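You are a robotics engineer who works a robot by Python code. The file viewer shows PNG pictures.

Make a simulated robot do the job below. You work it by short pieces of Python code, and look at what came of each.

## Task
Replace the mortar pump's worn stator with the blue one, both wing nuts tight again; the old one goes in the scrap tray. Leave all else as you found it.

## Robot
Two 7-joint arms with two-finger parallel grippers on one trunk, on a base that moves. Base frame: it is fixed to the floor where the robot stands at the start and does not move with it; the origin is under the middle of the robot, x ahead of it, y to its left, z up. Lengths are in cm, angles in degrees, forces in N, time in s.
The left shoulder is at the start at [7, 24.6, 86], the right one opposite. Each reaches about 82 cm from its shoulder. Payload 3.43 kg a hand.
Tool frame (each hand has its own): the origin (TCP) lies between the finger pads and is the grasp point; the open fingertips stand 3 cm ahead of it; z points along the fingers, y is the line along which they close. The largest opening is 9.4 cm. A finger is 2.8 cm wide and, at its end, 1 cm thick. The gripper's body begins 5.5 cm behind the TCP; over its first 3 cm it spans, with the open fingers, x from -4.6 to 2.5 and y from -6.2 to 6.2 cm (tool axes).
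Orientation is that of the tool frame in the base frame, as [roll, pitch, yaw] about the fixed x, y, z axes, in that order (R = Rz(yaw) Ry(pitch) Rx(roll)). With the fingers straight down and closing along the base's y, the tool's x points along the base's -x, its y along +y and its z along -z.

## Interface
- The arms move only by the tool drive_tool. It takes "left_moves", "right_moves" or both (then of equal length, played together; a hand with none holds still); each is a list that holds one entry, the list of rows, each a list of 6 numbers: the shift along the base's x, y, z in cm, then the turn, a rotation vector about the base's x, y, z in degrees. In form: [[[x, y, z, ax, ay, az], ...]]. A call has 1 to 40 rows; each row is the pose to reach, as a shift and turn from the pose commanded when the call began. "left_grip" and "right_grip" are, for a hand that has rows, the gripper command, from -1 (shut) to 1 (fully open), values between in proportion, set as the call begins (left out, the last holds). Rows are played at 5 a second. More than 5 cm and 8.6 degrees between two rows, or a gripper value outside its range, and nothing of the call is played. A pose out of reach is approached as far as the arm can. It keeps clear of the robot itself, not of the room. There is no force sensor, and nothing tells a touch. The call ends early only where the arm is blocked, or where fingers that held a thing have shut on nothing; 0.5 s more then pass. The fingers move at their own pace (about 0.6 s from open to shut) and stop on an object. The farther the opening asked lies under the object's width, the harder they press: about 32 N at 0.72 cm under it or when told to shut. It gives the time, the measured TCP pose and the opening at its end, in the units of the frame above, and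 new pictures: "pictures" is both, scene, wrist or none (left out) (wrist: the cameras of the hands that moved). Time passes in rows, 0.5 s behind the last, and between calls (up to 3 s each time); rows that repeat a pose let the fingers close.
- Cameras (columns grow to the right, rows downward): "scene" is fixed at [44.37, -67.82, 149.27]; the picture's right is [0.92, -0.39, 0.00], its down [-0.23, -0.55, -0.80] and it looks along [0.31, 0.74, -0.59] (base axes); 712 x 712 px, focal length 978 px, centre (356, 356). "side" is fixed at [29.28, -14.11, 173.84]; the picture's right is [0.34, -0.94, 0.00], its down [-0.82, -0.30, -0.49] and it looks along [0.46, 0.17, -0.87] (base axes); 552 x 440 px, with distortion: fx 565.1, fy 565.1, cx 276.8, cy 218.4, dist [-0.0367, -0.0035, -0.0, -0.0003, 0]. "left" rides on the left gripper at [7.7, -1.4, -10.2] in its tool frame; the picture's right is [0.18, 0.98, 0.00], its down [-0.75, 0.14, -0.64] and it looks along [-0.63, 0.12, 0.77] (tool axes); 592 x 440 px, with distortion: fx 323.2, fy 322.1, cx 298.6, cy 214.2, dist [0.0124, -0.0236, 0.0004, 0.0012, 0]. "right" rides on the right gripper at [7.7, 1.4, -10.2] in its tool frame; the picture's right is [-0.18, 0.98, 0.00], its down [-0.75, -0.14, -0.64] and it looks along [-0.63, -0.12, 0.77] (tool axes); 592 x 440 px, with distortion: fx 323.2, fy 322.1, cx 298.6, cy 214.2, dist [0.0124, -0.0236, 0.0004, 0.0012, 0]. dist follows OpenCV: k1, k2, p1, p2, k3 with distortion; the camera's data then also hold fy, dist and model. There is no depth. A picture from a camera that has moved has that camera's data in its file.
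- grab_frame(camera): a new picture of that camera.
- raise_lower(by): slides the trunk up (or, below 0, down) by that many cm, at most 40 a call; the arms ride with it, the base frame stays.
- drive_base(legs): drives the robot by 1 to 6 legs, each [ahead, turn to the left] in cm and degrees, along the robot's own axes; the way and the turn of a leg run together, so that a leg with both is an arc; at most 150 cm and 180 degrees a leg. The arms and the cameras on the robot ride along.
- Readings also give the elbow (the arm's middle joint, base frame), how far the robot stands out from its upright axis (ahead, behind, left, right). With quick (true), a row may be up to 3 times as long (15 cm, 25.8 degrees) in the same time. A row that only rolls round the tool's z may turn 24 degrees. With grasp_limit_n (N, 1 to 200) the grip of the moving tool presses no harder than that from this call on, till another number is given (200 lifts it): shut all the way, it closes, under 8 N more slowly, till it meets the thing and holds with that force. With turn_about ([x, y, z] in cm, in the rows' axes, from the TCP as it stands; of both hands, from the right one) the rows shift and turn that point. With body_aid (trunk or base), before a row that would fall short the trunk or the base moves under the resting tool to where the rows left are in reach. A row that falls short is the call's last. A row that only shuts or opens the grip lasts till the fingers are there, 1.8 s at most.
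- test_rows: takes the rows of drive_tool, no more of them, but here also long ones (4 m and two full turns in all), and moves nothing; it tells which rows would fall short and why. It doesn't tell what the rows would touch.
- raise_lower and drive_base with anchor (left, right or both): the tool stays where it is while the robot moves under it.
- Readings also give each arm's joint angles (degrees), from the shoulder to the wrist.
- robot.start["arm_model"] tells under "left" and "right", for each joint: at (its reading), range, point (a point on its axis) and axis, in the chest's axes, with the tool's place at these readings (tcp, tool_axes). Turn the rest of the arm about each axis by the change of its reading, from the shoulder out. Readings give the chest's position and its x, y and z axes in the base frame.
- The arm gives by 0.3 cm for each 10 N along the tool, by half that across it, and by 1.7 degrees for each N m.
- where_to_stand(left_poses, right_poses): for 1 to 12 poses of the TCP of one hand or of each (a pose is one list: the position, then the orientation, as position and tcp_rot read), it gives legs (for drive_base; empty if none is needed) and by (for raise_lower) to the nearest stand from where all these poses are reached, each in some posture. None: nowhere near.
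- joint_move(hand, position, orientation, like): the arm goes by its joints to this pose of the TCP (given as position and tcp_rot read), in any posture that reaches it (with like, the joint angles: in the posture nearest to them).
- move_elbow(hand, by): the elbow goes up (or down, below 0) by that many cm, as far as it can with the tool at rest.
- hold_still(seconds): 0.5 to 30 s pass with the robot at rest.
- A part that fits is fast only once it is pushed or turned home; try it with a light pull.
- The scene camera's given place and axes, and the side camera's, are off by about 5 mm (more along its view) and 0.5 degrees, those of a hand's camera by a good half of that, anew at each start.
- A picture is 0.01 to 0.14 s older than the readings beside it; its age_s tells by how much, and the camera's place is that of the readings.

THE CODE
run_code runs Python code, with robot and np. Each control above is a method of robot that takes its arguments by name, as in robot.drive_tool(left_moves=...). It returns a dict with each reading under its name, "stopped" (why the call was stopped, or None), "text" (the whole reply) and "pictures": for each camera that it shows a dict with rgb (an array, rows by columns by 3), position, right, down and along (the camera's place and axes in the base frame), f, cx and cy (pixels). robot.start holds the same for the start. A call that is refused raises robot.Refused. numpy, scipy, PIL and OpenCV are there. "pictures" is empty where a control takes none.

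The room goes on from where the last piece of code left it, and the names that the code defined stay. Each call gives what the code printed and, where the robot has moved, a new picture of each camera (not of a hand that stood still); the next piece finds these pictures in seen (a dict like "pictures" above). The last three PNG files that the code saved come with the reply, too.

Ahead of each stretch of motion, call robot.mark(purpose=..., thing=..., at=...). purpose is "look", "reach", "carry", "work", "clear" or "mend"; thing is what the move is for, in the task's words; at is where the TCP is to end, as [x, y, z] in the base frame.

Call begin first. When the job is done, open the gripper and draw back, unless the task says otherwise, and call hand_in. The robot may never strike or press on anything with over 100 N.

Request:
begin()

```text
The code runs in /workdir/runs/start0.
t: 0.0
left_position: [56.54, 16.94, 103.96]
left_tcp_rot: [-180.0, 0.1, 180.0]
left_finger_gap: 9.38
left_joint angles: [139.0, -3.4, 17.4, 23.8, 56.2, -154.9, 77.2]
left_elbow: [28.18, 22.15, 106.03]
right_position: [40.12, -24.75, 99.48]
right_tcp_rot: [179.9, 0.0, -180.0]
right_finger_gap: 9.42
right_joint angles: [169.6, 41.1, 42.9, 95.5, 9.4, -130.3, 83.4]
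right_elbow: [13.15, -41.99, 108.34]
trunk travel left (down, up): [-44.0, 40.0]
robot x, y, heading: [0.05, -0.15, -0.0]
stands out: [61.9, 27.2, 30.9, 50.2]
chest position: [0.01, -0.0, 85.95]
chest axes: [[1.0, 0.0, -0.0001], [0.0, 1.0, 0.0001], [0.0001, -0.0001, 1.0]]
at 0 s; pictures: scene, right, left, side
```

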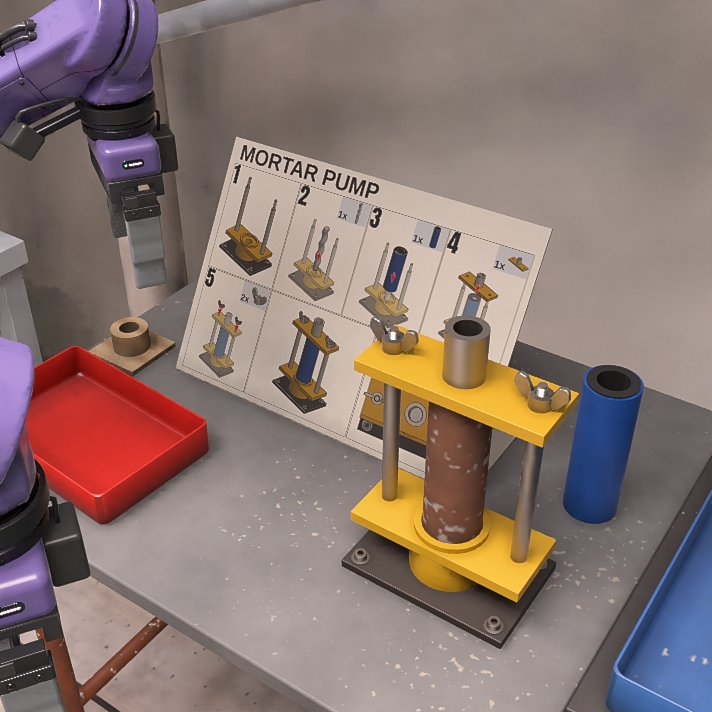

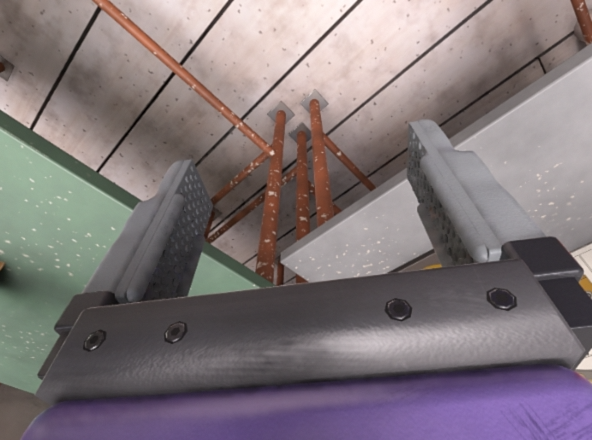

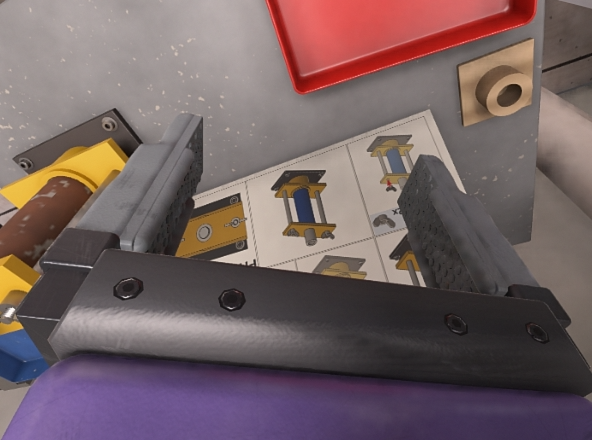

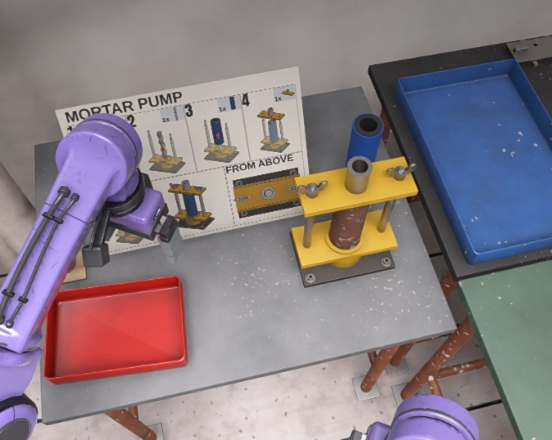

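```python
from PIL import Image
import cv2, json
S=robot.start
print(S.keys())
for k,v in S['pictures'].items():
    print(k,{a:(b if a!='rgb' else b.shape) for a,b in v.items()})
def crop(img,box,s,name):
    im=Image.fromarray(img).crop(box); im=im.resize((int(im.width*s),int(im.height*s)),Image.LANCZOS); im.save(name)
sc=S['pictures']['scene']['rgb']
crop(sc,(170,120,570,480),3,'a.png')
crop(sc,(330,290,670,660),3,'b.png')
crop(S['pictures']['side']['rgb'],(200,60,460,300),4,'c.png')
print(json.dumps(S['arm_model'],default=str))
```

```text
dict_keys(['stopped', 'text', 't', 'left_position', 'left_tcp_rot', 'left_finger_gap', 'left_joint angles', 'left_elbow', 'right_position', 'right_tcp_rot', 'right_finger_gap', 'right_joint angles', 'right_elbow', 'trunk travel left (down, up)', 'robot x, y, heading', 'stands out', 'chest position', 'chest axes', 'pictures', 'arm_model'])
scene {'position': array([ 44.37, -67.82, 149.27]), 'right': array([ 0.9211, -0.3894,  0.    ]), 'down': array([-0.2314, -0.5473, -0.8043]), 'along': array([ 0.3132,  0.7408, -0.5942]), 'f': 978.1, 'cx': 356.0, 'cy': 356.0, 'age_s': 0.045, 'rgb': (712, 712, 3)}
right {'position': array([ 32.41, -23.29, 109.66]), 'right': array([0.1825, 0.9832, 0.0015]), 'down': array([ 0.7529, -0.1407,  0.6429]), 'along': array([ 0.6323, -0.1163, -0.7659]), 'f': 323.2, 'cx': 298.6, 'cy': 214.2, 'fy': 322.1, 'dist': array([ 0.0124, -0.0236,  0.0004,  0.0012,  0.    ]), 'model': 'radial', 'age_s': 0.024, 'rgb': (440, 592, 3)}
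left {'position': array([ 48.8 ,  15.4 , 114.04]), 'right': array([-1.830e-01,  9.831e-01,  8.000e-04]), 'down': array([0.7519, 0.1395, 0.6444]), 'along': array([ 0.6334,  0.1186, -0.7647]), 'f': 323.2, 'cx': 298.6, 'cy': 214.2, 'fy': 322.1, 'dist': array([ 0.0124, -0.0236,  0.0004,  0.0012,  0.    ]), 'model': 'radial', 'age_s': 0.022, 'rgb': (440, 592, 3)}
side {'position': array([ 29.28, -14.11, 173.84]), 'right': array([ 0.3415, -0.9399,  0.    ]), 'down': array([-0.8195, -0.2978, -0.4897]), 'along': array([ 0.4602,  0.1672, -0.8719]), 'f': 565.1, 'cx': 276.8, 'cy': 218.4, 'fy': 565.1, 'dist': array([-0.0367, -0.0035, -0.    , -0.0003,  0.    ]), 'model': 'radial', 'age_s': 0.042, 'rgb': (440, 552, 3)}
{"left": {"at": [139.0, -3.39, 17.42, 23.83, 56.15, -154.92, 77.16], "range": [[-66.0, 170.0], [-23.0, 147.0], [-147.0, 147.0], [2.0, 144.0], [-164.0, 164.0], [-164.0, 164.0], [-172.0, 172.0]], "point": [[6.99, 17.71, 0.01], [6.99, 24.63, 0.01], [12.68, 24.12, 6.55], [28.05, 22.04, 19.93], [36.39, 20.91, 27.18], [56.52, 16.93, 36.98], [56.53, 16.94, 31.48]], "axis": [[0.0, -1.0, 0.0001], [-0.7548, 0.0001, 0.6559], [-0.6548, 0.059, -0.7535], [0.263, 0.9525, -0.1539], [-0.8853, 0.1748, -0.431], [-0.8455, -0.1925, 0.4981], [-0.0024, -0.0004, 1.0]], "slides": [false, false, false, false, false, false, false], "tcp": [56.57, 16.94, 17.98], "tool_axes": [[-1.0, 0.0002, -0.0024], [0.0002, 1.0, 0.0004], [0.0024, 0.0004, -1.0]]}, "right": {"at": [169.6, 41.07, 42.91, 95.51, 9.37, -130.31, 83.41], "range": [[-66.0, 170.0], [-23.0, 147.0], [-147.0, 147.0], [2.0, 144.0], [-164.0, 164.0], [-164.0, 164.0], [-172.0, 172.0]], "point": [[6.99, -17.7, 0.01], [6.99, -24.62, 0.01], [8.17, -30.33, 6.45], [13.3, -42.12, 22.39], [22.33, -37.77, 27.19], [40.17, -24.71, 32.54], [40.17, -24.71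, 27.04]], "axis": [[0.0, -1.0, 0.0001], [0.9836, 0.0, -0.1804], [0.136, -0.6569, 0.7416], [-0.5829, 0.5522, 0.5961], [0.7843, 0.5741, 0.2351], [0.8603, -0.0994, -0.5], [0.0003, 0.0, -1.0]], "slides": [false, false, false, false, false, false, false], "tcp": [40.17, -24.71, 13.54], "tool_axes": [[-1.0, 0.0, -0.0003], [0.0, 1.0, 0.0], [0.0003, 0.0, -1.0]]}}
at 0 s; pictures: a.png, b.png, c.png
```

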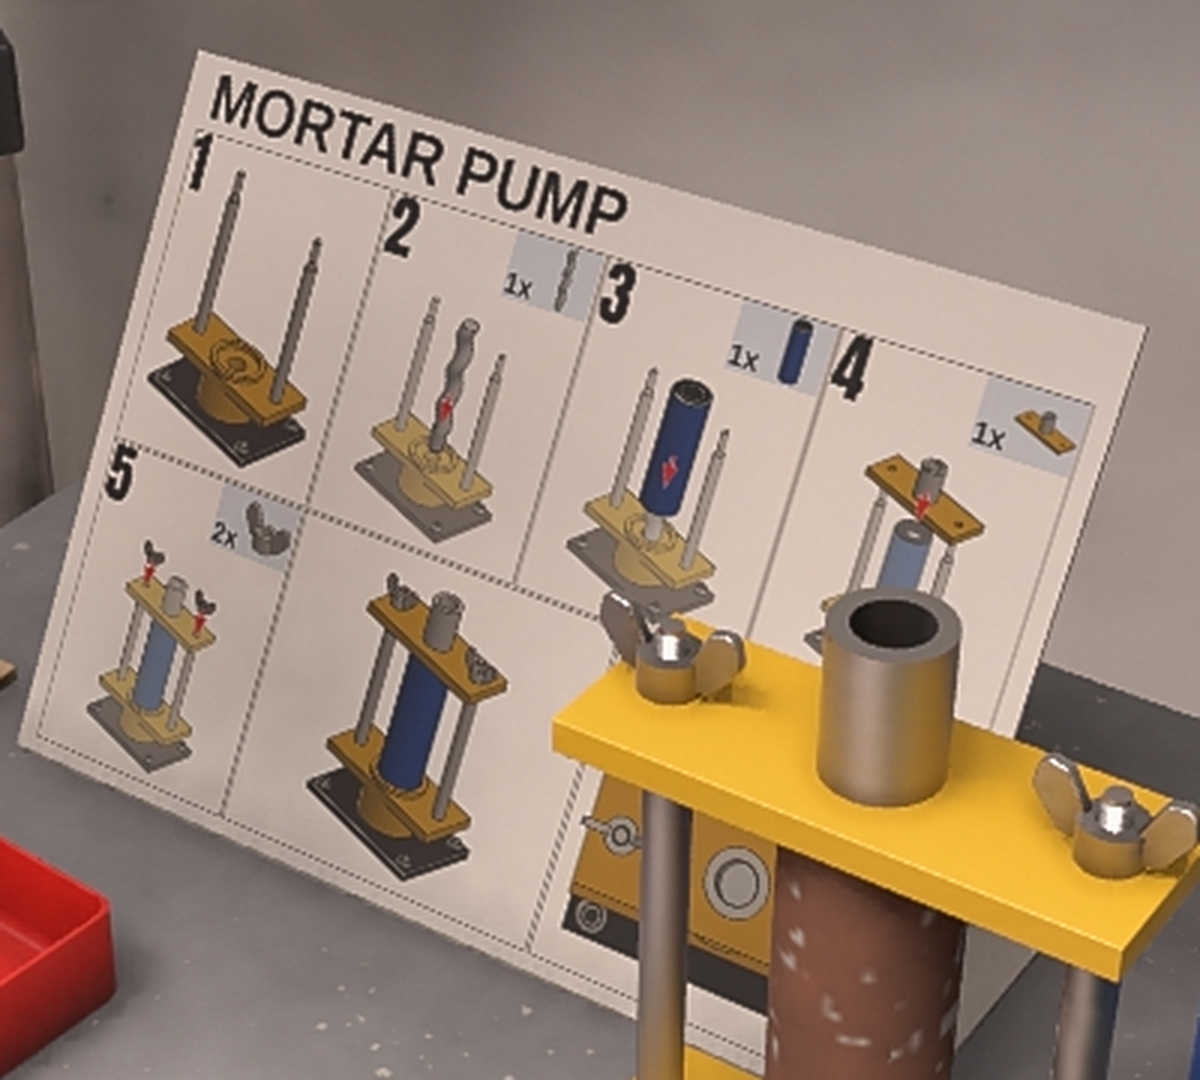

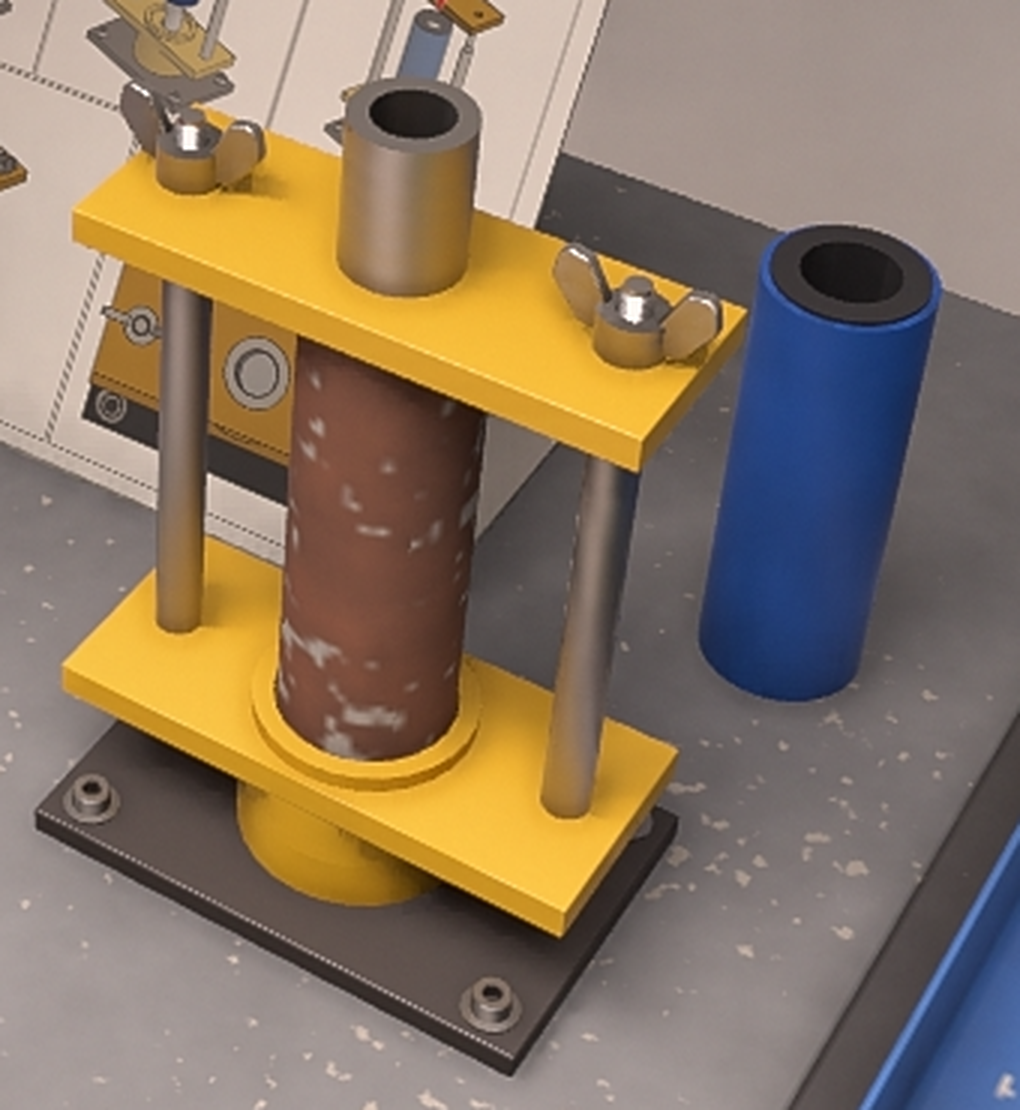

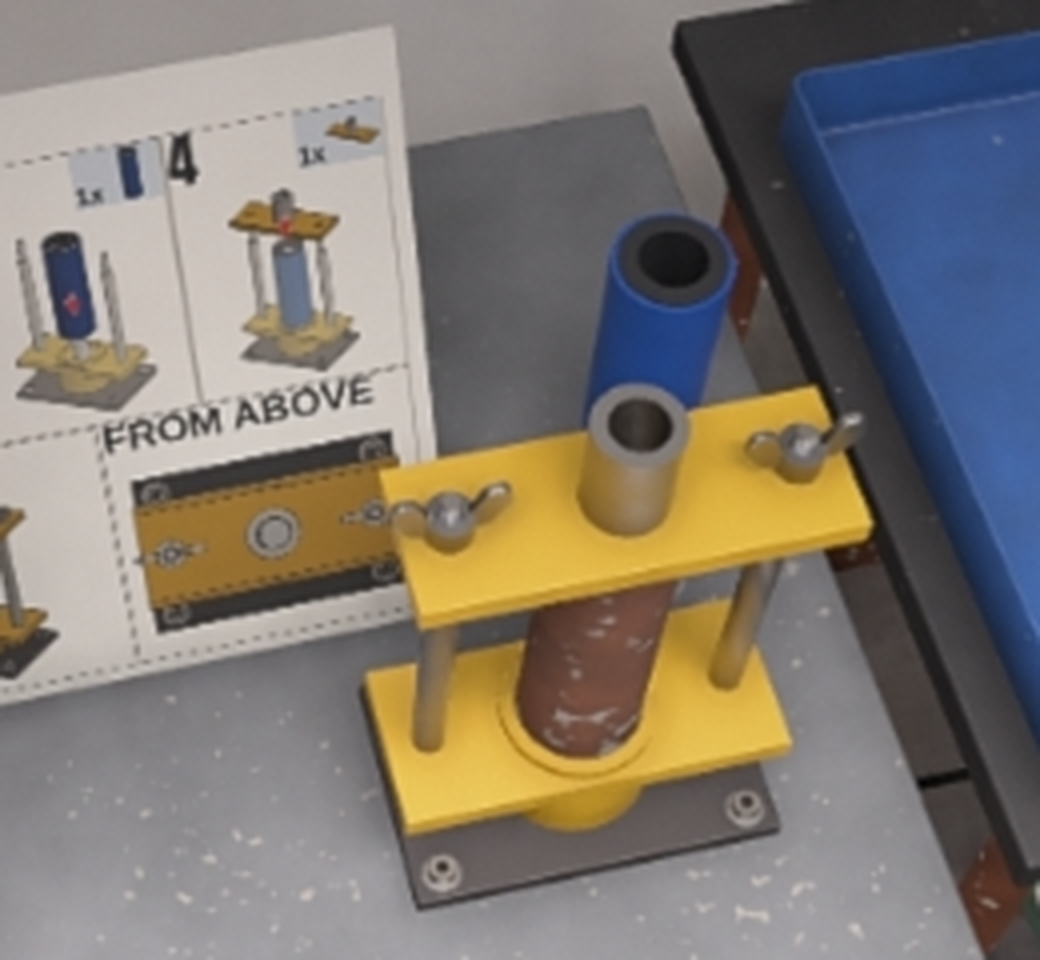

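```python
def Kd(c):
    K=np.array([[c['f'],0,c['cx']],[0,c.get('fy',c['f']),c['cy']],[0,0,1.]])
    return K,np.array(c.get('dist',np.zeros(5)),float)
def Rc(c):
    R=np.array([c['right'],c['down'],c['along']],float)
    u,s,vt=np.linalg.svd(R); return u@vt
def ray(c,uv):
    K,d=Kd(c)
    p=cv2.undistortPoints(np.array([[uv]],float),K,d)[0,0]
    v=Rc(c).T@np.array([p[0],p[1],1]); return np.array(c['position'],float),v/np.linalg.norm(v)
def proj(c,P):
    K,d=Kd(c); P=np.atleast_2d(np.array(P,float))
    Q=(P-np.array(c['position']))@Rc(c).T
    return cv2.projectPoints(Q,np.zeros(3),np.zeros(3),K,d)[0][:,0]
def tri(*obs):
    A=np.zeros((3,3));b=np.zeros(3);rs=[ray(c,uv) for c,uv in obs]
    for o,v in rs:
        M=np.eye(3)-np.outer(v,v);A+=M;b+=M@o
    P=np.linalg.solve(A,b)
    return P,[round(float(np.linalg.norm(np.cross(P-o,v))),2) for o,v in rs]
def onz(c,uv,z):
    o,v=ray(c,uv); return o+v*(z-o[2])/v[2]
np.set_printoptions(precision=2,suppress=True)
C=S['pictures']; sc=C['scene']; sd=C['side']; lf=C['left']
b=lambda x,y:(330+x/3-.5,290+y/3-.5)
c=lambda x,y:(200+x/4-.5,60+y/4-.5)
pts={'spout':(b(413,114),c(638,425)),'studL':(b(191,118),c(452,510)),'studR':(b(640,286),c(806,436)),
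'blue':(b(850,273),c(673,260)),
'top_c1':(b(73,211),c(423,616)),'top_c2':(b(641,442),c(872,524)),'top_c3':(b(747,311),c(815,386)),'top_c4':(b(198,102),c(380,470)),
'low_c1':(b(63,664),c(406,821)),'low_c2':(b(563,912),c(792,741)),
'base_c1':(b(36,812),c(418,904)),'base_c2':(b(512,1059),c(780,826)),
'bolt1':(b(91,787),c(441,868)),'bolt2':(b(492,992),c(746,803))}
for k,(p,q) in pts.items(): print(k,*tri((sc,p),(sd,q)))
crop(sc['rgb'],(0,290,260,560),4,'a.png')
crop(sd['rgb'],(0,220,260,440),4,'b.png')
crop(lf['rgb'],(0,0,592,440),2,'c.png')
```

```text
spout [ 79.62  -9.09 102.39] [0.3, 0.3]
studL [75.46 -3.18 99.5 ] [0.19, 0.19]
studR [ 83.52 -15.31  99.51] [0.24, 0.24]
blue [98.   -7.18 89.88] [0.4, 0.4]
top_c1 [71.67 -3.34 97.34] [0.29, 0.29]
top_c2 [ 81.74 -18.84  97.36] [0.34, 0.34]
top_c3 [ 87.58 -15.09  97.3 ] [0.35, 0.35]
top_c4 [77.53  0.47 97.3 ] [0.31, 0.31]
low_c1 [71.33 -3.47 78.74] [0.41, 0.41]
low_c2 [ 81.3  -19.19  78.91] [0.44, 0.44]
base_c1 [69.75 -4.83 73.56] [0.4, 0.4]
base_c2 [ 79.52 -20.05  73.72] [0.4, 0.4]
bolt1 [71.52 -5.35 74.53] [0.36, 0.36]
bolt2 [ 79.76 -18.15  74.58] [0.36, 0.36]
at 0 s; pictures: a.png, b.png, c.png
```

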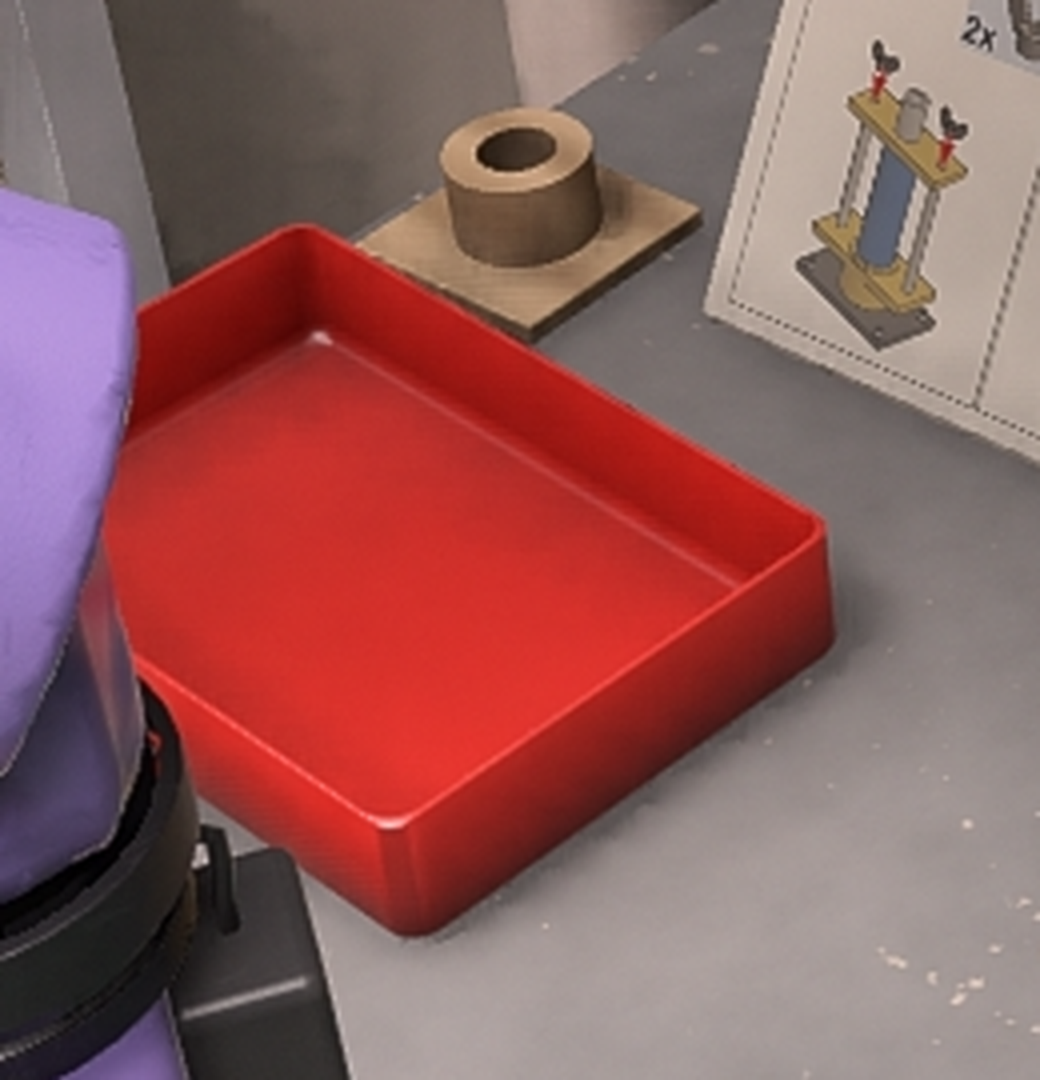

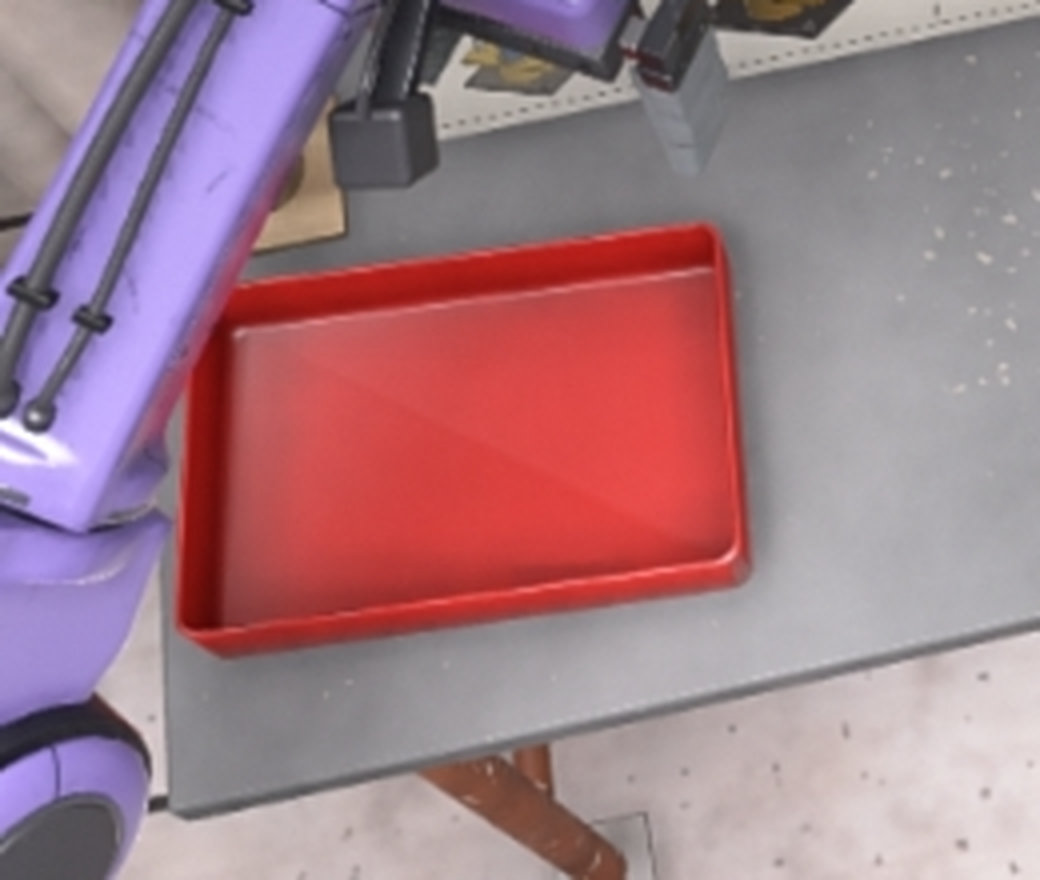

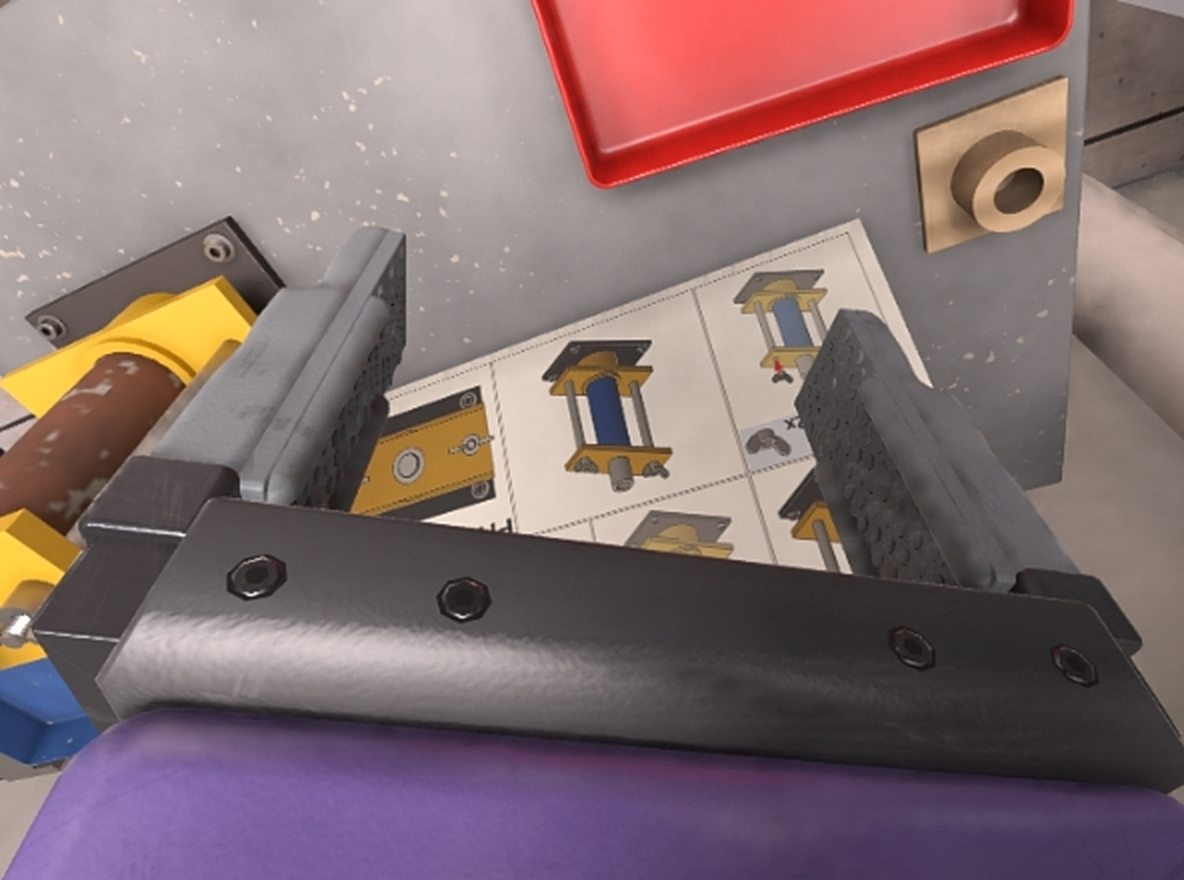

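```python
a=lambda x,y:(0+x/4-.5,290+y/4-.5)
b2=lambda x,y:(x/4-.5,220+y/4-.5)
l2=lambda x,y:(x/2-.5,y/2-.5)
print('tray rim far right',tri((sc,a(822,520)),(sd,b2(715,226)),(lf,l2(600,186))))
print('tray rim near right',tri((sc,a(392,826)),(sd,b2(733,555))))
print('tray rim far left',tri((sc,a(300,225)),(lf,l2(1068,42))))
print('holder corner',tri((sc,a(531,327)),(sd,b2(346,232)),(lf,l2(917,131))))
print('card corner',tri((sc,a(704,312)),(lf,l2(860,219))))
print('base c1',tri((sc,b(36,812)),(sd,c(418,904)),(lf,l2(228,217))))
print('bolt1',tri((sc,b(91,787)),(sd,c(441,868)),(lf,l2(215,250))))
print('low c1',tri((sc,b(63,664)),(sd,c(406,821)),(lf,l2(212,286))))
print('card top L',tri((sc,(236,137)),(sd,(55,110))),'top R',tri((sc,(552,228)),(sd,(298,67))))
zt=72.8
for n,uv in dict(FL=(43,421),FR=(456,331),BR=(361,87),BL=(35,146)).items(): print(n,onz(sd,uv,zt))
print('tray near left',onz(sd,b2(182,632),77))
rt=C['right']
print('table FR', tri((sd,(456,331)),(rt,(281,256))))
for uv in [(459,281),(552,262),(520,440)]: print('green',onz(sd,uv,zt),onz(sd,uv,78))
for uv in [(0,125),(130,208),(260,285)]: print('green r',onz(rt,uv,zt),onz(rt,uv,78))
for uv in [(281,113),(302,133),(315,101)]: print('feet',onz(rt,uv,0))
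for uv in [(367,387),(150,432)]: print('feet sd',onz(sd,uv,0))
crop(sc['rgb'],(360,305,430,365),14,'a.png')
crop(sc['rgb'],(505,360,585,425),14,'b.png')
crop(sd['rgb'],(285,145,425,215),8,'c.png')
```

```text
tray rim far right (array([62.  , 17.72, 76.99]), [0.2, 0.6, 0.41])
tray rim near right (array([48.41, 10.17, 77.12]), [0.32, 0.32])
tray rim far left (array([50.52, 40.64, 75.28]), [0.24, 0.24])
holder corner (array([56.91, 35.87, 72.84]), [0.15, 0.67, 0.65])
card corner (array([62.45, 35.83, 71.67]), [0.02, 0.02])
base c1 (array([69.52, -4.92, 73.59]), [0.2, 0.61, 0.41])
bolt1 (array([71.28, -5.51, 74.73]), [0.22, 0.52, 0.31])
low c1 (array([71.09, -3.72, 79.11]), [0.34, 0.53, 0.21])
card top L (array([75.36, 43.09, 99.06]), [0.37, 0.37]) top R (array([98.47,  7.12, 99.54]), [0.27, 0.27])
FL [31.22 29.45 72.8 ]
FR [ 71.46 -34.13  72.8 ]
BR [122.94  -1.28  72.8 ]
BL [81.61 62.19 72.8 ]
tray near left [37.52 31.06 77.  ]
table FR (array([ 71.6 , -33.85,  72.52]), [0.32, 0.32])
green [ 81.6  -32.69  72.8 ] [ 78.9  -31.74  78.  ]
green [ 91.94 -49.44  72.8 ] [ 88.71 -47.62  78.  ]
green [ 56.14 -48.33  72.8 ] [ 54.76 -46.57  78.  ]
green r [ 42.13 -62.08  72.8 ] [ 40.76 -56.61  78.  ]
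green r [ 57.13 -52.93  72.8 ] [ 53.64 -48.75  78.  ]
green r [ 78.18 -38.9   72.8 ] [ 71.72 -36.7   78.  ]
feet [ 76.13 -37.53   0.  ]
feet [ 84.94 -31.63   0.  ]
feet [ 74.12 -25.19   0.  ]
feet sd [ 75.26 -26.52   0.  ]
feet sd [40.95 29.62  0.  ]
at 0 s; pictures: a.png, b.png, c.png
```

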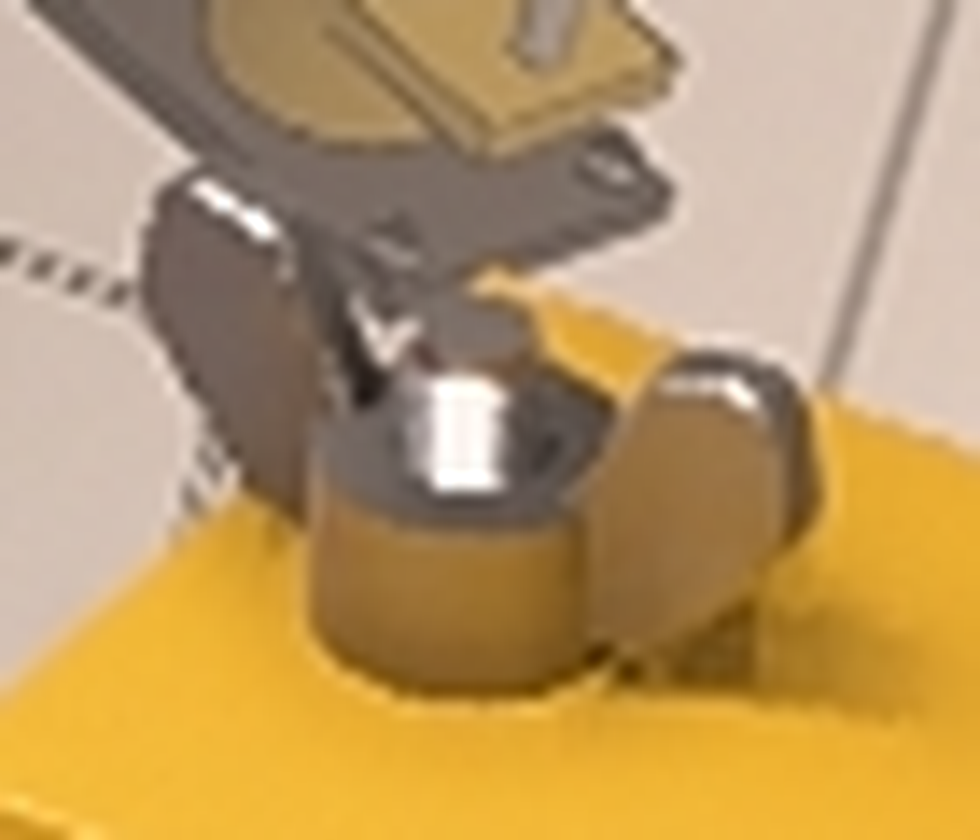

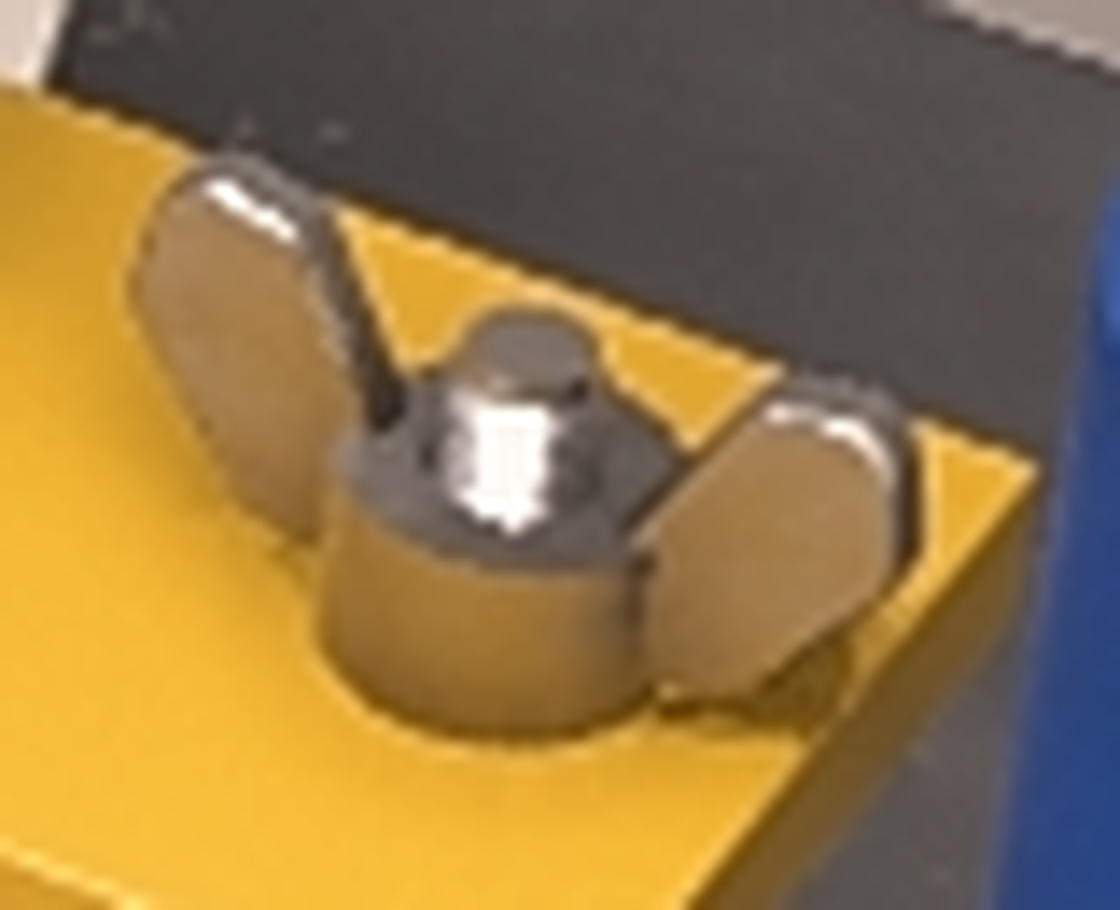

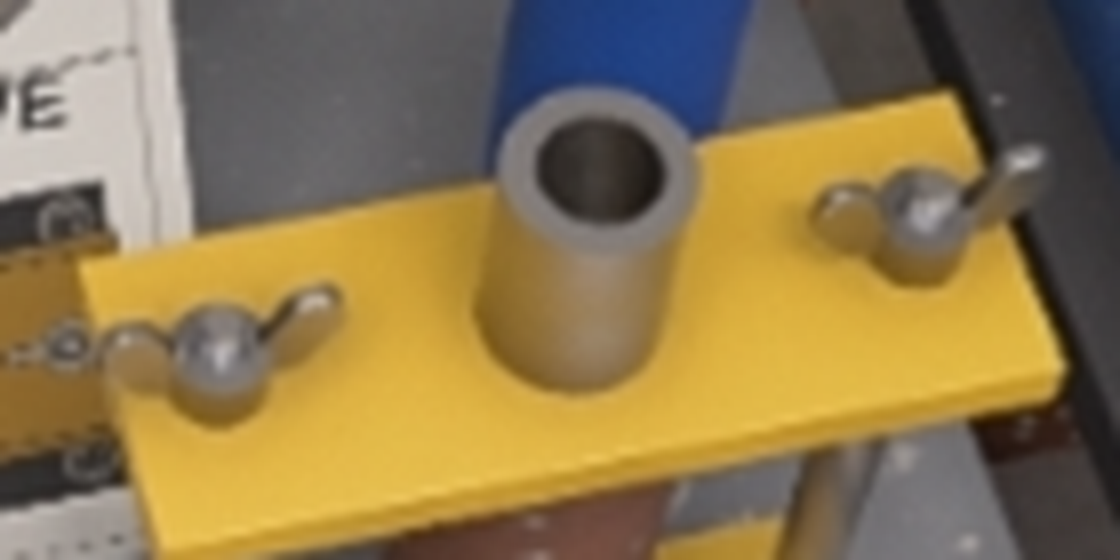

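```python
from scipy.spatial.transform import Rotation as Rot
from scipy.optimize import least_squares
AM=S['arm_model']
def rv(ax,deg): return Rot.from_rotvec(np.array(ax,float)/np.linalg.norm(ax)*np.radians(deg)).as_matrix()
def Rz(d): return rv([0,0,1],d)
def fk(h,q):
    m=AM[h]; R=np.eye(3); t=np.zeros(3); P=[]
    for i in range(7):
        p=np.array(m['point'][i]); P.append(R@p+t)
        Ri=rv(m['axis'][i],q[i]-m['at'][i])
        t=R@(p-Ri@p)+t; R=R@Ri
    return R@np.array(m['tcp'])+t, R@np.array(m['tool_axes']).T, np.array(P)
def Rdown(yaw): return Rz(yaw)@np.diag([-1.,1,-1])
def rpy(R): return Rot.from_matrix(R).as_euler('xyz',degrees=True)
def Rm(e): return Rot.from_euler('xyz',e,degrees=True).as_matrix()
def ik(h,p,R,stand,q0,w=0.003):
    x,y,hd,z=stand; B=Rz(hd); pl=B.T@(np.array(p)-[x,y,z]); Rl=B.T@R
    rg=np.array(AM[h]['range']); q0=np.clip(q0,rg[:,0]+2,rg[:,1]-2)
    def f(q):
        a,Ra,_=fk(h,q); return np.r_[a-pl,Rot.from_matrix(Ra@Rl.T).as_rotvec()*30,w*(q-q0)]
    r=least_squares(f,q0,bounds=(rg[:,0]+1,rg[:,1]-1))
    e=B@fk(h,r.x)[2][3]+[x,y,z]
    return r.x,np.linalg.norm(r.fun[:6]),e
TH=32.7
U=np.array([np.cos(np.radians(TH)),np.sin(np.radians(TH)),0]);V=np.array([-U[1],U[0],0]);Z=np.array([0,0,1.])
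P0=np.array([79.4,-9.3,0])
def T(u,v,z): return P0+u*U+v*V+z*Z
def Tinv(p): d=np.array(p)-P0; return np.array([d@U,d@V,p[2]])
def Rtilt(yaw,t): return Rz(yaw)@rv([0,1,0],-t)@np.diag([-1.,1,-1])  # t=90: fingers point along yaw heading
print(Rtilt(0,90))
tasks={'right':[('nutR',T(0,-7.3,100.6),Rdown(TH+90)),('nutR2',T(0,-7.3,100.6),Rdown(TH-90)),('spout',T(0,0,108),Rdown(TH)),('blue',T(16.7,-8.2,88),Rdown(TH)),('blueup',T(16.7,-8.2,115),Rdown(TH)),('blueover',T(0,0,116),Rdown(TH)),('tab',T(-13,-8,76),Rdown(TH))],
'left':[('nutL',T(0,7.3,100.6),Rdown(TH-90)),('nutL2',T(0,7.3,100.6),Rdown(TH+90)),('old',T(0,0,90),Rtilt(TH-15,70)),('oldup',T(0,0,111),Rtilt(TH-15,70)),('tray',T(-7,44,77),Rtilt(TH-90,-20)),('tray2',T(-7,44,77),Rtilt(TH+90,-20)),('tab',T(-8,20,76),Rdown(TH))]}
qn={'left':np.array([70,60,20,70,0,-90,0.]),'right':np.array([70,60,20,70,0,-90,0.])}
for (u,v,hd,z) in [(-50,15,25,112),(-50,22,20,112),(-50,14,32,112)]:
    s=T(u,v,0); stand=(s[0],s[1],hd,z); print('stand',np.array(stand))
    for h in tasks:
        q=np.array(S[h+'_joint angles'])
        for n,p,R in tasks[h]:
            q0=q.copy(); q0[6]=0
            qq,e,el=ik(h,p,R,stand,q0); print(' ',h,n,qq.round(),round(e,2),Tinv(el).round())
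```

```text
[[-0.  0.  1.]
 [ 0.  1.  0.]
 [-1.  0. -0.]]
stand [ 29.22 -23.69  25.   112.  ]
  right nutR [130.  30.  49.  94. -30. -87. -26.] 0.0 [-27. -26. 128.]
  right nutR2 [152. -13.   4.  94.  29. -67. 105.] 0.0 [-30.  -6. 135.]
  right spout [150.   3.  30.  86.   6. -83.  48.] 0.0 [-30. -12. 136.]
  right blue [ 91.  -7.  30.  11.  -1. -96.  34.] 0.53 [-17.  -9. 110.]
  right blueup [ 115.   -6.   36.   11.   14. -127.   50.] 3.55 [-19.  -9. 122.]
  right blueover [153.   3.  32.  76.  14. -99.  53.] 0.0 [-31. -12. 137.]
  right tab [128.  -9.   7. 118.   4. -12.   6.] 0.0 [-22.  -9. 127.]
  left nutL [149. -22.  21.  82.  27. -72. -36.] 0.01 [-25.  25. 133.]
  left nutL2 [149. -22.  21.  82.  27. -72. 144.] 0.01 [-25.  25. 133.]
  left old [ 106.   -5.   52.  103. -126.  -93.  158.] 0.01 [-13.  30. 118.]
  left oldup [ 128.    7.   70.  109. -105.  -89.  135.] 0.01 [-16.  36. 129.]
  left tray [121.  48.  21. 119. -81. -71.   2.] 0.01 [-18.  57. 120.]
  left tray2 [116.  -7. -33. 115. 100. -62.  24.] 0.0 [-13.  33. 123.]
  left tab [129. -22.  12. 111.  20. -18.  21.] 0.01 [-19.  24. 126.]
stand [ 25.44 -17.8   20.   112.  ]
  right nutR [128.  30.  50.  87. -30. -90. -35.] 0.0 [-30. -21. 126.]
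  right nutR2 [147.  -8.   4.  87.  24. -69. 101.] 0.0 [-30.  -4. 134.]
  right spout [147.   6.  30.  82.   3. -85.  43.] 0.0 [-31.  -9. 135.]
  right blue [ 91.  -6.  30.  11.  -2. -94.  27.] 2.51 [-20.  -6. 110.]
  right blueup [ 114.   -5.   34.   11.   13. -123.   41.] 5.44 [-21.  -6. 121.]
  right blueover [ 150.    5.   32.   73.   11. -101.   47.] 0.0 [-33.  -8. 136.]
  right tab [126.  -2.   4. 113.  -5. -16.   5.] 0.0 [-24.  -8. 127.]
  left nutL [143. -22.  23.  74.  24. -76. -26.] 0.01 [-23.  29. 131.]
  left nutL2 [143. -22.  23.  74.  24. -76. 154.] 0.01 [-23.  29. 131.]
  left old [ 110.  -16.   48.   93. -116.  -89.  160.] 0.01 [-14.  29. 120.]
  left oldup [136.  -5.  63.  99. -97. -82. 137.] 0.01 [-18.  35. 132.]
  left tray [119.  43.  24. 121. -78. -72.  13.] 0.01 [-14.  59. 120.]
  left tray2 [118. -13. -29. 122. 109. -60.  23.] 0.0 [-13.  34. 123.]
  left tab [128. -22.  16. 107.   6. -21.  44.] 0.01 [-18.  28. 126.]
stand [ 29.76 -24.53  32.   112.  ]
  right nutR [135.  40.  46. 102. -33. -88. -21.] 0.0 [-25. -28. 127.]
  right nutR2 [156. -11.  -1. 102.  31. -64. 102.] 0.0 [-29.  -5. 137.]
  right spout [155.   8.  25.  94.   4. -80.  50.] 0.0 [-29. -14. 137.]
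  right blue [106.   7.  25.  43.  -6. -80.  34.] 0.0 [-15. -13. 117.]
  right blueup [ 115.    1.   37.   11.   13. -133.   54.] 1.1 [-16. -10. 122.]
  right blueover [159.   9.  28.  85.  12. -96.  55.] 0.0 [-30. -14. 138.]
  right tab [129.  -5.   3. 124.   6.  -6.   2.] 0.0 [-19.  -8. 128.]
  left nutL [143. -22.  29.  74.  20. -76. -32.] 0.01 [-25.  26. 132.]
  left nutL2 [143. -22.  29.  74.  20. -76. 148.] 0.01 [-25.  26. 132.]
  left old [119. -22.  44.  99.  13.  78. -60.] 0.01 [-19.  25. 123.]
  left oldup [167. -22.  48. 105.  60.  41. -58.] 0.01 [-35.  26. 137.]
  left tray [118.  36.  24. 113. -76. -66.  -4.] 0.01 [-20.  54. 121.]
  left tray2 [117. -11. -28. 109.  95. -60.  30.] 0.0 [-16.  34. 123.]
  left tab [127. -22.  16. 105.   4. -22.  35.] 0.01 [-20.  27. 126.]
at 0 s; pictures: none, as the robot has not moved
```

```python
def show(r):
    global last
    last=r
    print('t',r['t'],'stopped',r['stopped'])
    for h in ('left','right'):
        print(h,r[h+'_position'],r[h+'_tcp_rot'],'gap',r[h+'_finger_gap'],'q',r[h+'_joint angles'],'el',r[h+'_elbow'])
    print(r.get('robot x, y, heading'),r.get('chest position'))
robot.mark(purpose='reach',thing='wing nut',at=[74.6,-17.9,129.5])
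r=robot.raise_lower(by=30); show(r)
r=robot.drive_base(legs=[[0,-26.8],[31,0],[0,53.8]]); show(r); print(r['text'])
```

```text
t 4.1 stopped None
left [56.59, 16.8, 133.94] [-180.0, 0.1, -179.9] gap 9.38 q [138.7, -3.4, 17.9, 23.4, 56.4, -155.6, 77.9] el [28.21, 22.17, 135.75]
right [40.22, -24.7, 129.34] [179.9, 0.0, -180.0] gap 9.42 q [169.6, 41.0, 42.9, 95.4, 9.4, -130.3, 83.3] el [13.26, -42.28, 138.15]
[0.05, -0.15, -0.0] [0.0, -0.03, 115.91]
t 10.4 stopped None
left [70.69, 26.41, 134.05] [180.0, 0.1, -153.3] gap 9.38 q [138.9, -3.3, 17.8, 23.6, 56.1, -155.3, 77.5] el [42.99, 18.21, 135.63]
right [74.7, -18.33, 129.58] [180.0, 0.0, -153.4] gap 9.42 q [169.7, 40.9, 42.7, 95.4, 9.5, -130.3, 83.3] el [58.23, -45.9, 138.32]
[27.69, -14.2, 26.6] [27.62, -14.16, 115.93]
t: 10.4
left_position: [70.69, 26.41, 134.05]
left_tcp_rot: [180.0, 0.1, -153.3]
left_finger_gap: 9.38
left_joint angles: [138.9, -3.3, 17.8, 23.6, 56.1, -155.3, 77.5]
left_elbow: [42.99, 18.21, 135.63]
right_position: [74.7, -18.33, 129.58]
right_tcp_rot: [180.0, 0.0, -153.4]
right_finger_gap: 9.42
right_joint angles: [169.7, 40.9, 42.7, 95.4, 9.5, -130.3, 83.3]
right_elbow: [58.23, -45.9, 138.32]
trunk travel left (down, up): [-73.9, 10.1]
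robot x, y, heading: [27.69, -14.2, 26.6]
stands out: [61.9, 27.2, 30.9, 50.1]
chest position: [27.62, -14.16, 115.93]
chest axes: [[0.8943, 0.4475, -0.0002], [-0.4475, 0.8943, -0.0003], [0.0, 0.0004, 1.0]]
at 10 s; pictures: scene, right, left, side
```

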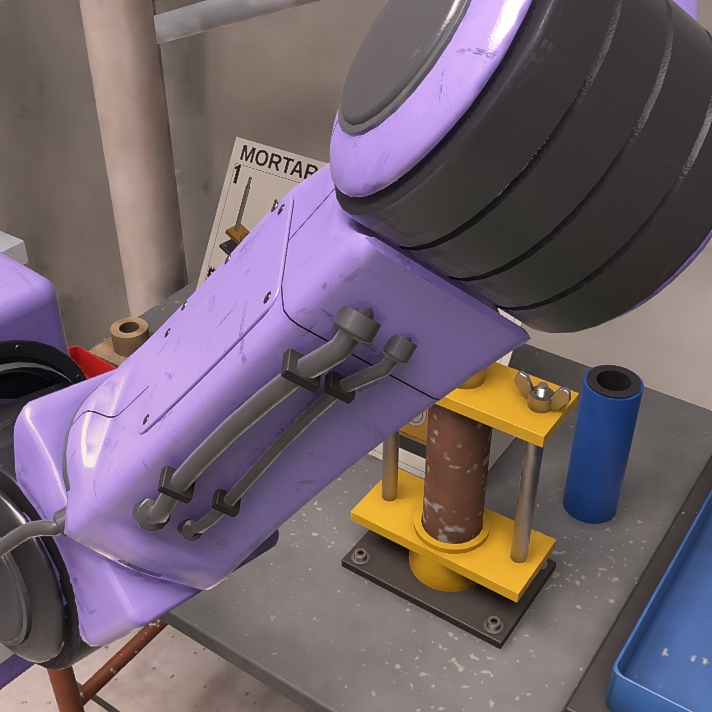

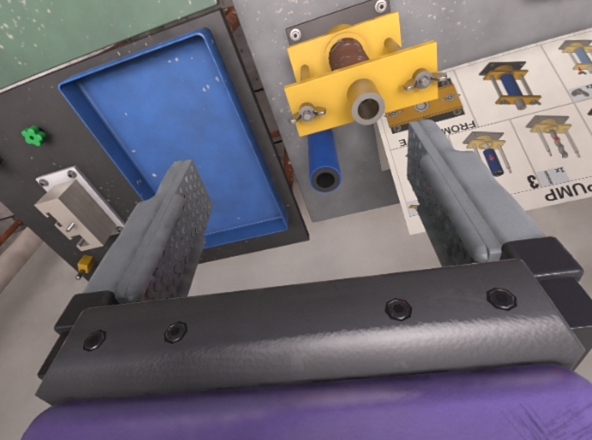

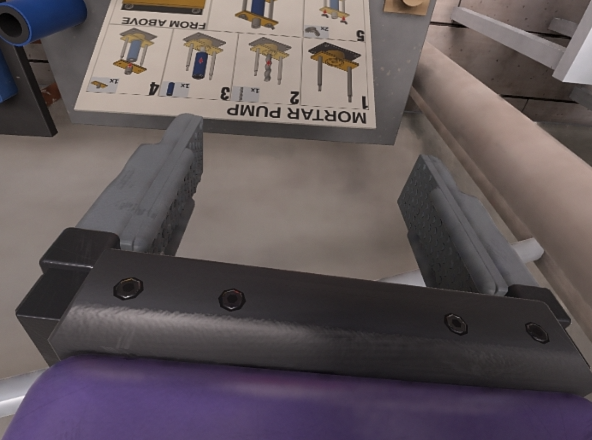

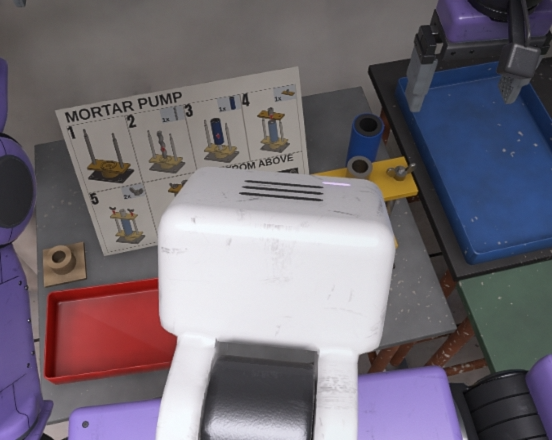

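```python
from PIL import ImageDraw
PIC={}
def keep(name,cam,r=None,pic=None):
    r=r or last; p=dict(pic or seen[cam])
    if cam in('left','right'):
        p['tp']=np.array(r[cam+'_position']);p['tR']=Rm(r[cam+'_tcp_rot']);p['gap']=r[cam+'_finger_gap']
    p['cam']=cam; PIC[name]=p; return p
for k in C: keep(k+'0',k,S,C[k])
for k in seen: keep(k+'1',k)
def zoom(p,box,s,name,pts=None,step=10,lines=None):
    im=Image.fromarray(p['rgb']).crop(box); im=im.resize((int(im.width*s),int(im.height*s)),Image.BICUBIC); d=ImageDraw.Draw(im)
    f=lambda u,v:((u-box[0]+.5)*s,(v-box[1]+.5)*s)
    for u in range((box[0]//step+1)*step,box[2],step):
        x,_=f(u,0); d.line([x,0,x,8],fill=(0,255,0)); d.text((x+2,8),str(u),fill=(0,255,0))
    for v in range((box[1]//step+1)*step,box[3],step):
        _,y=f(0,v); d.line([0,y,8,y],fill=(0,255,0)); d.text((10,y-5),str(v),fill=(0,255,0))
    if pts is not None:
        for u,v in pts:
            x,y=f(u,v); d.ellipse([x-1.5,y-1.5,x+1.5,y+1.5],fill=(255,0,0))
    for L in lines or []: d.line([f(u,v) for u,v in L],fill=(0,255,255))
    im.save(name)
p=PIC['right1']
for n in ['right0','right1','left0','left1']:
    q=PIC[n]; print(n,q['tR'].T@(q['position']-q['tp']),(Rc(q)@q['tR']).round(4).tolist())
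fp=lambda p:[p['tp']+p['tR']@np.array([x,s*(p['gap']/2+t),z]) for x in(-1.4,0,1.4) for s in(-1,1) for t,z in((0,3),(1,3),(0,0))]
zoom(p,(120,100,500,310),3.5,'a.png',proj(p,fp(p)),20)
zoom(PIC['side1'],(390,0,552,125),7,'b.png',proj(sd,fp(p)))
zoom(PIC['scene0'],(80,120,200,300),6,'c.png',proj(sc,fp(PIC['left0'])))
```

```text
right0 [  7.71   1.48 -10.18] [[-0.1825, 0.9832, 0.0003], [-0.7529, -0.1396, -0.6432], [-0.6323, -0.1176, 0.7657]]
right1 [ 7.89  1.61 -9.98] [[-0.1845, 0.9828, 0.0001], [-0.7529, -0.1413, -0.6428], [-0.6317, -0.1187, 0.7661]]
left0 [  7.72  -1.54 -10.09] [[0.183, 0.9831, -0.0011], [-0.753, 0.1395, -0.6431], [-0.6321, 0.1186, 0.7658]]
left1 [  7.76  -1.56 -10.01] [[0.1807, 0.9835, -0.0006], [-0.7532, 0.138, -0.6431], [-0.6325, 0.1167, 0.7658]]
at 10 s; pictures: a.png, b.png, c.png
```

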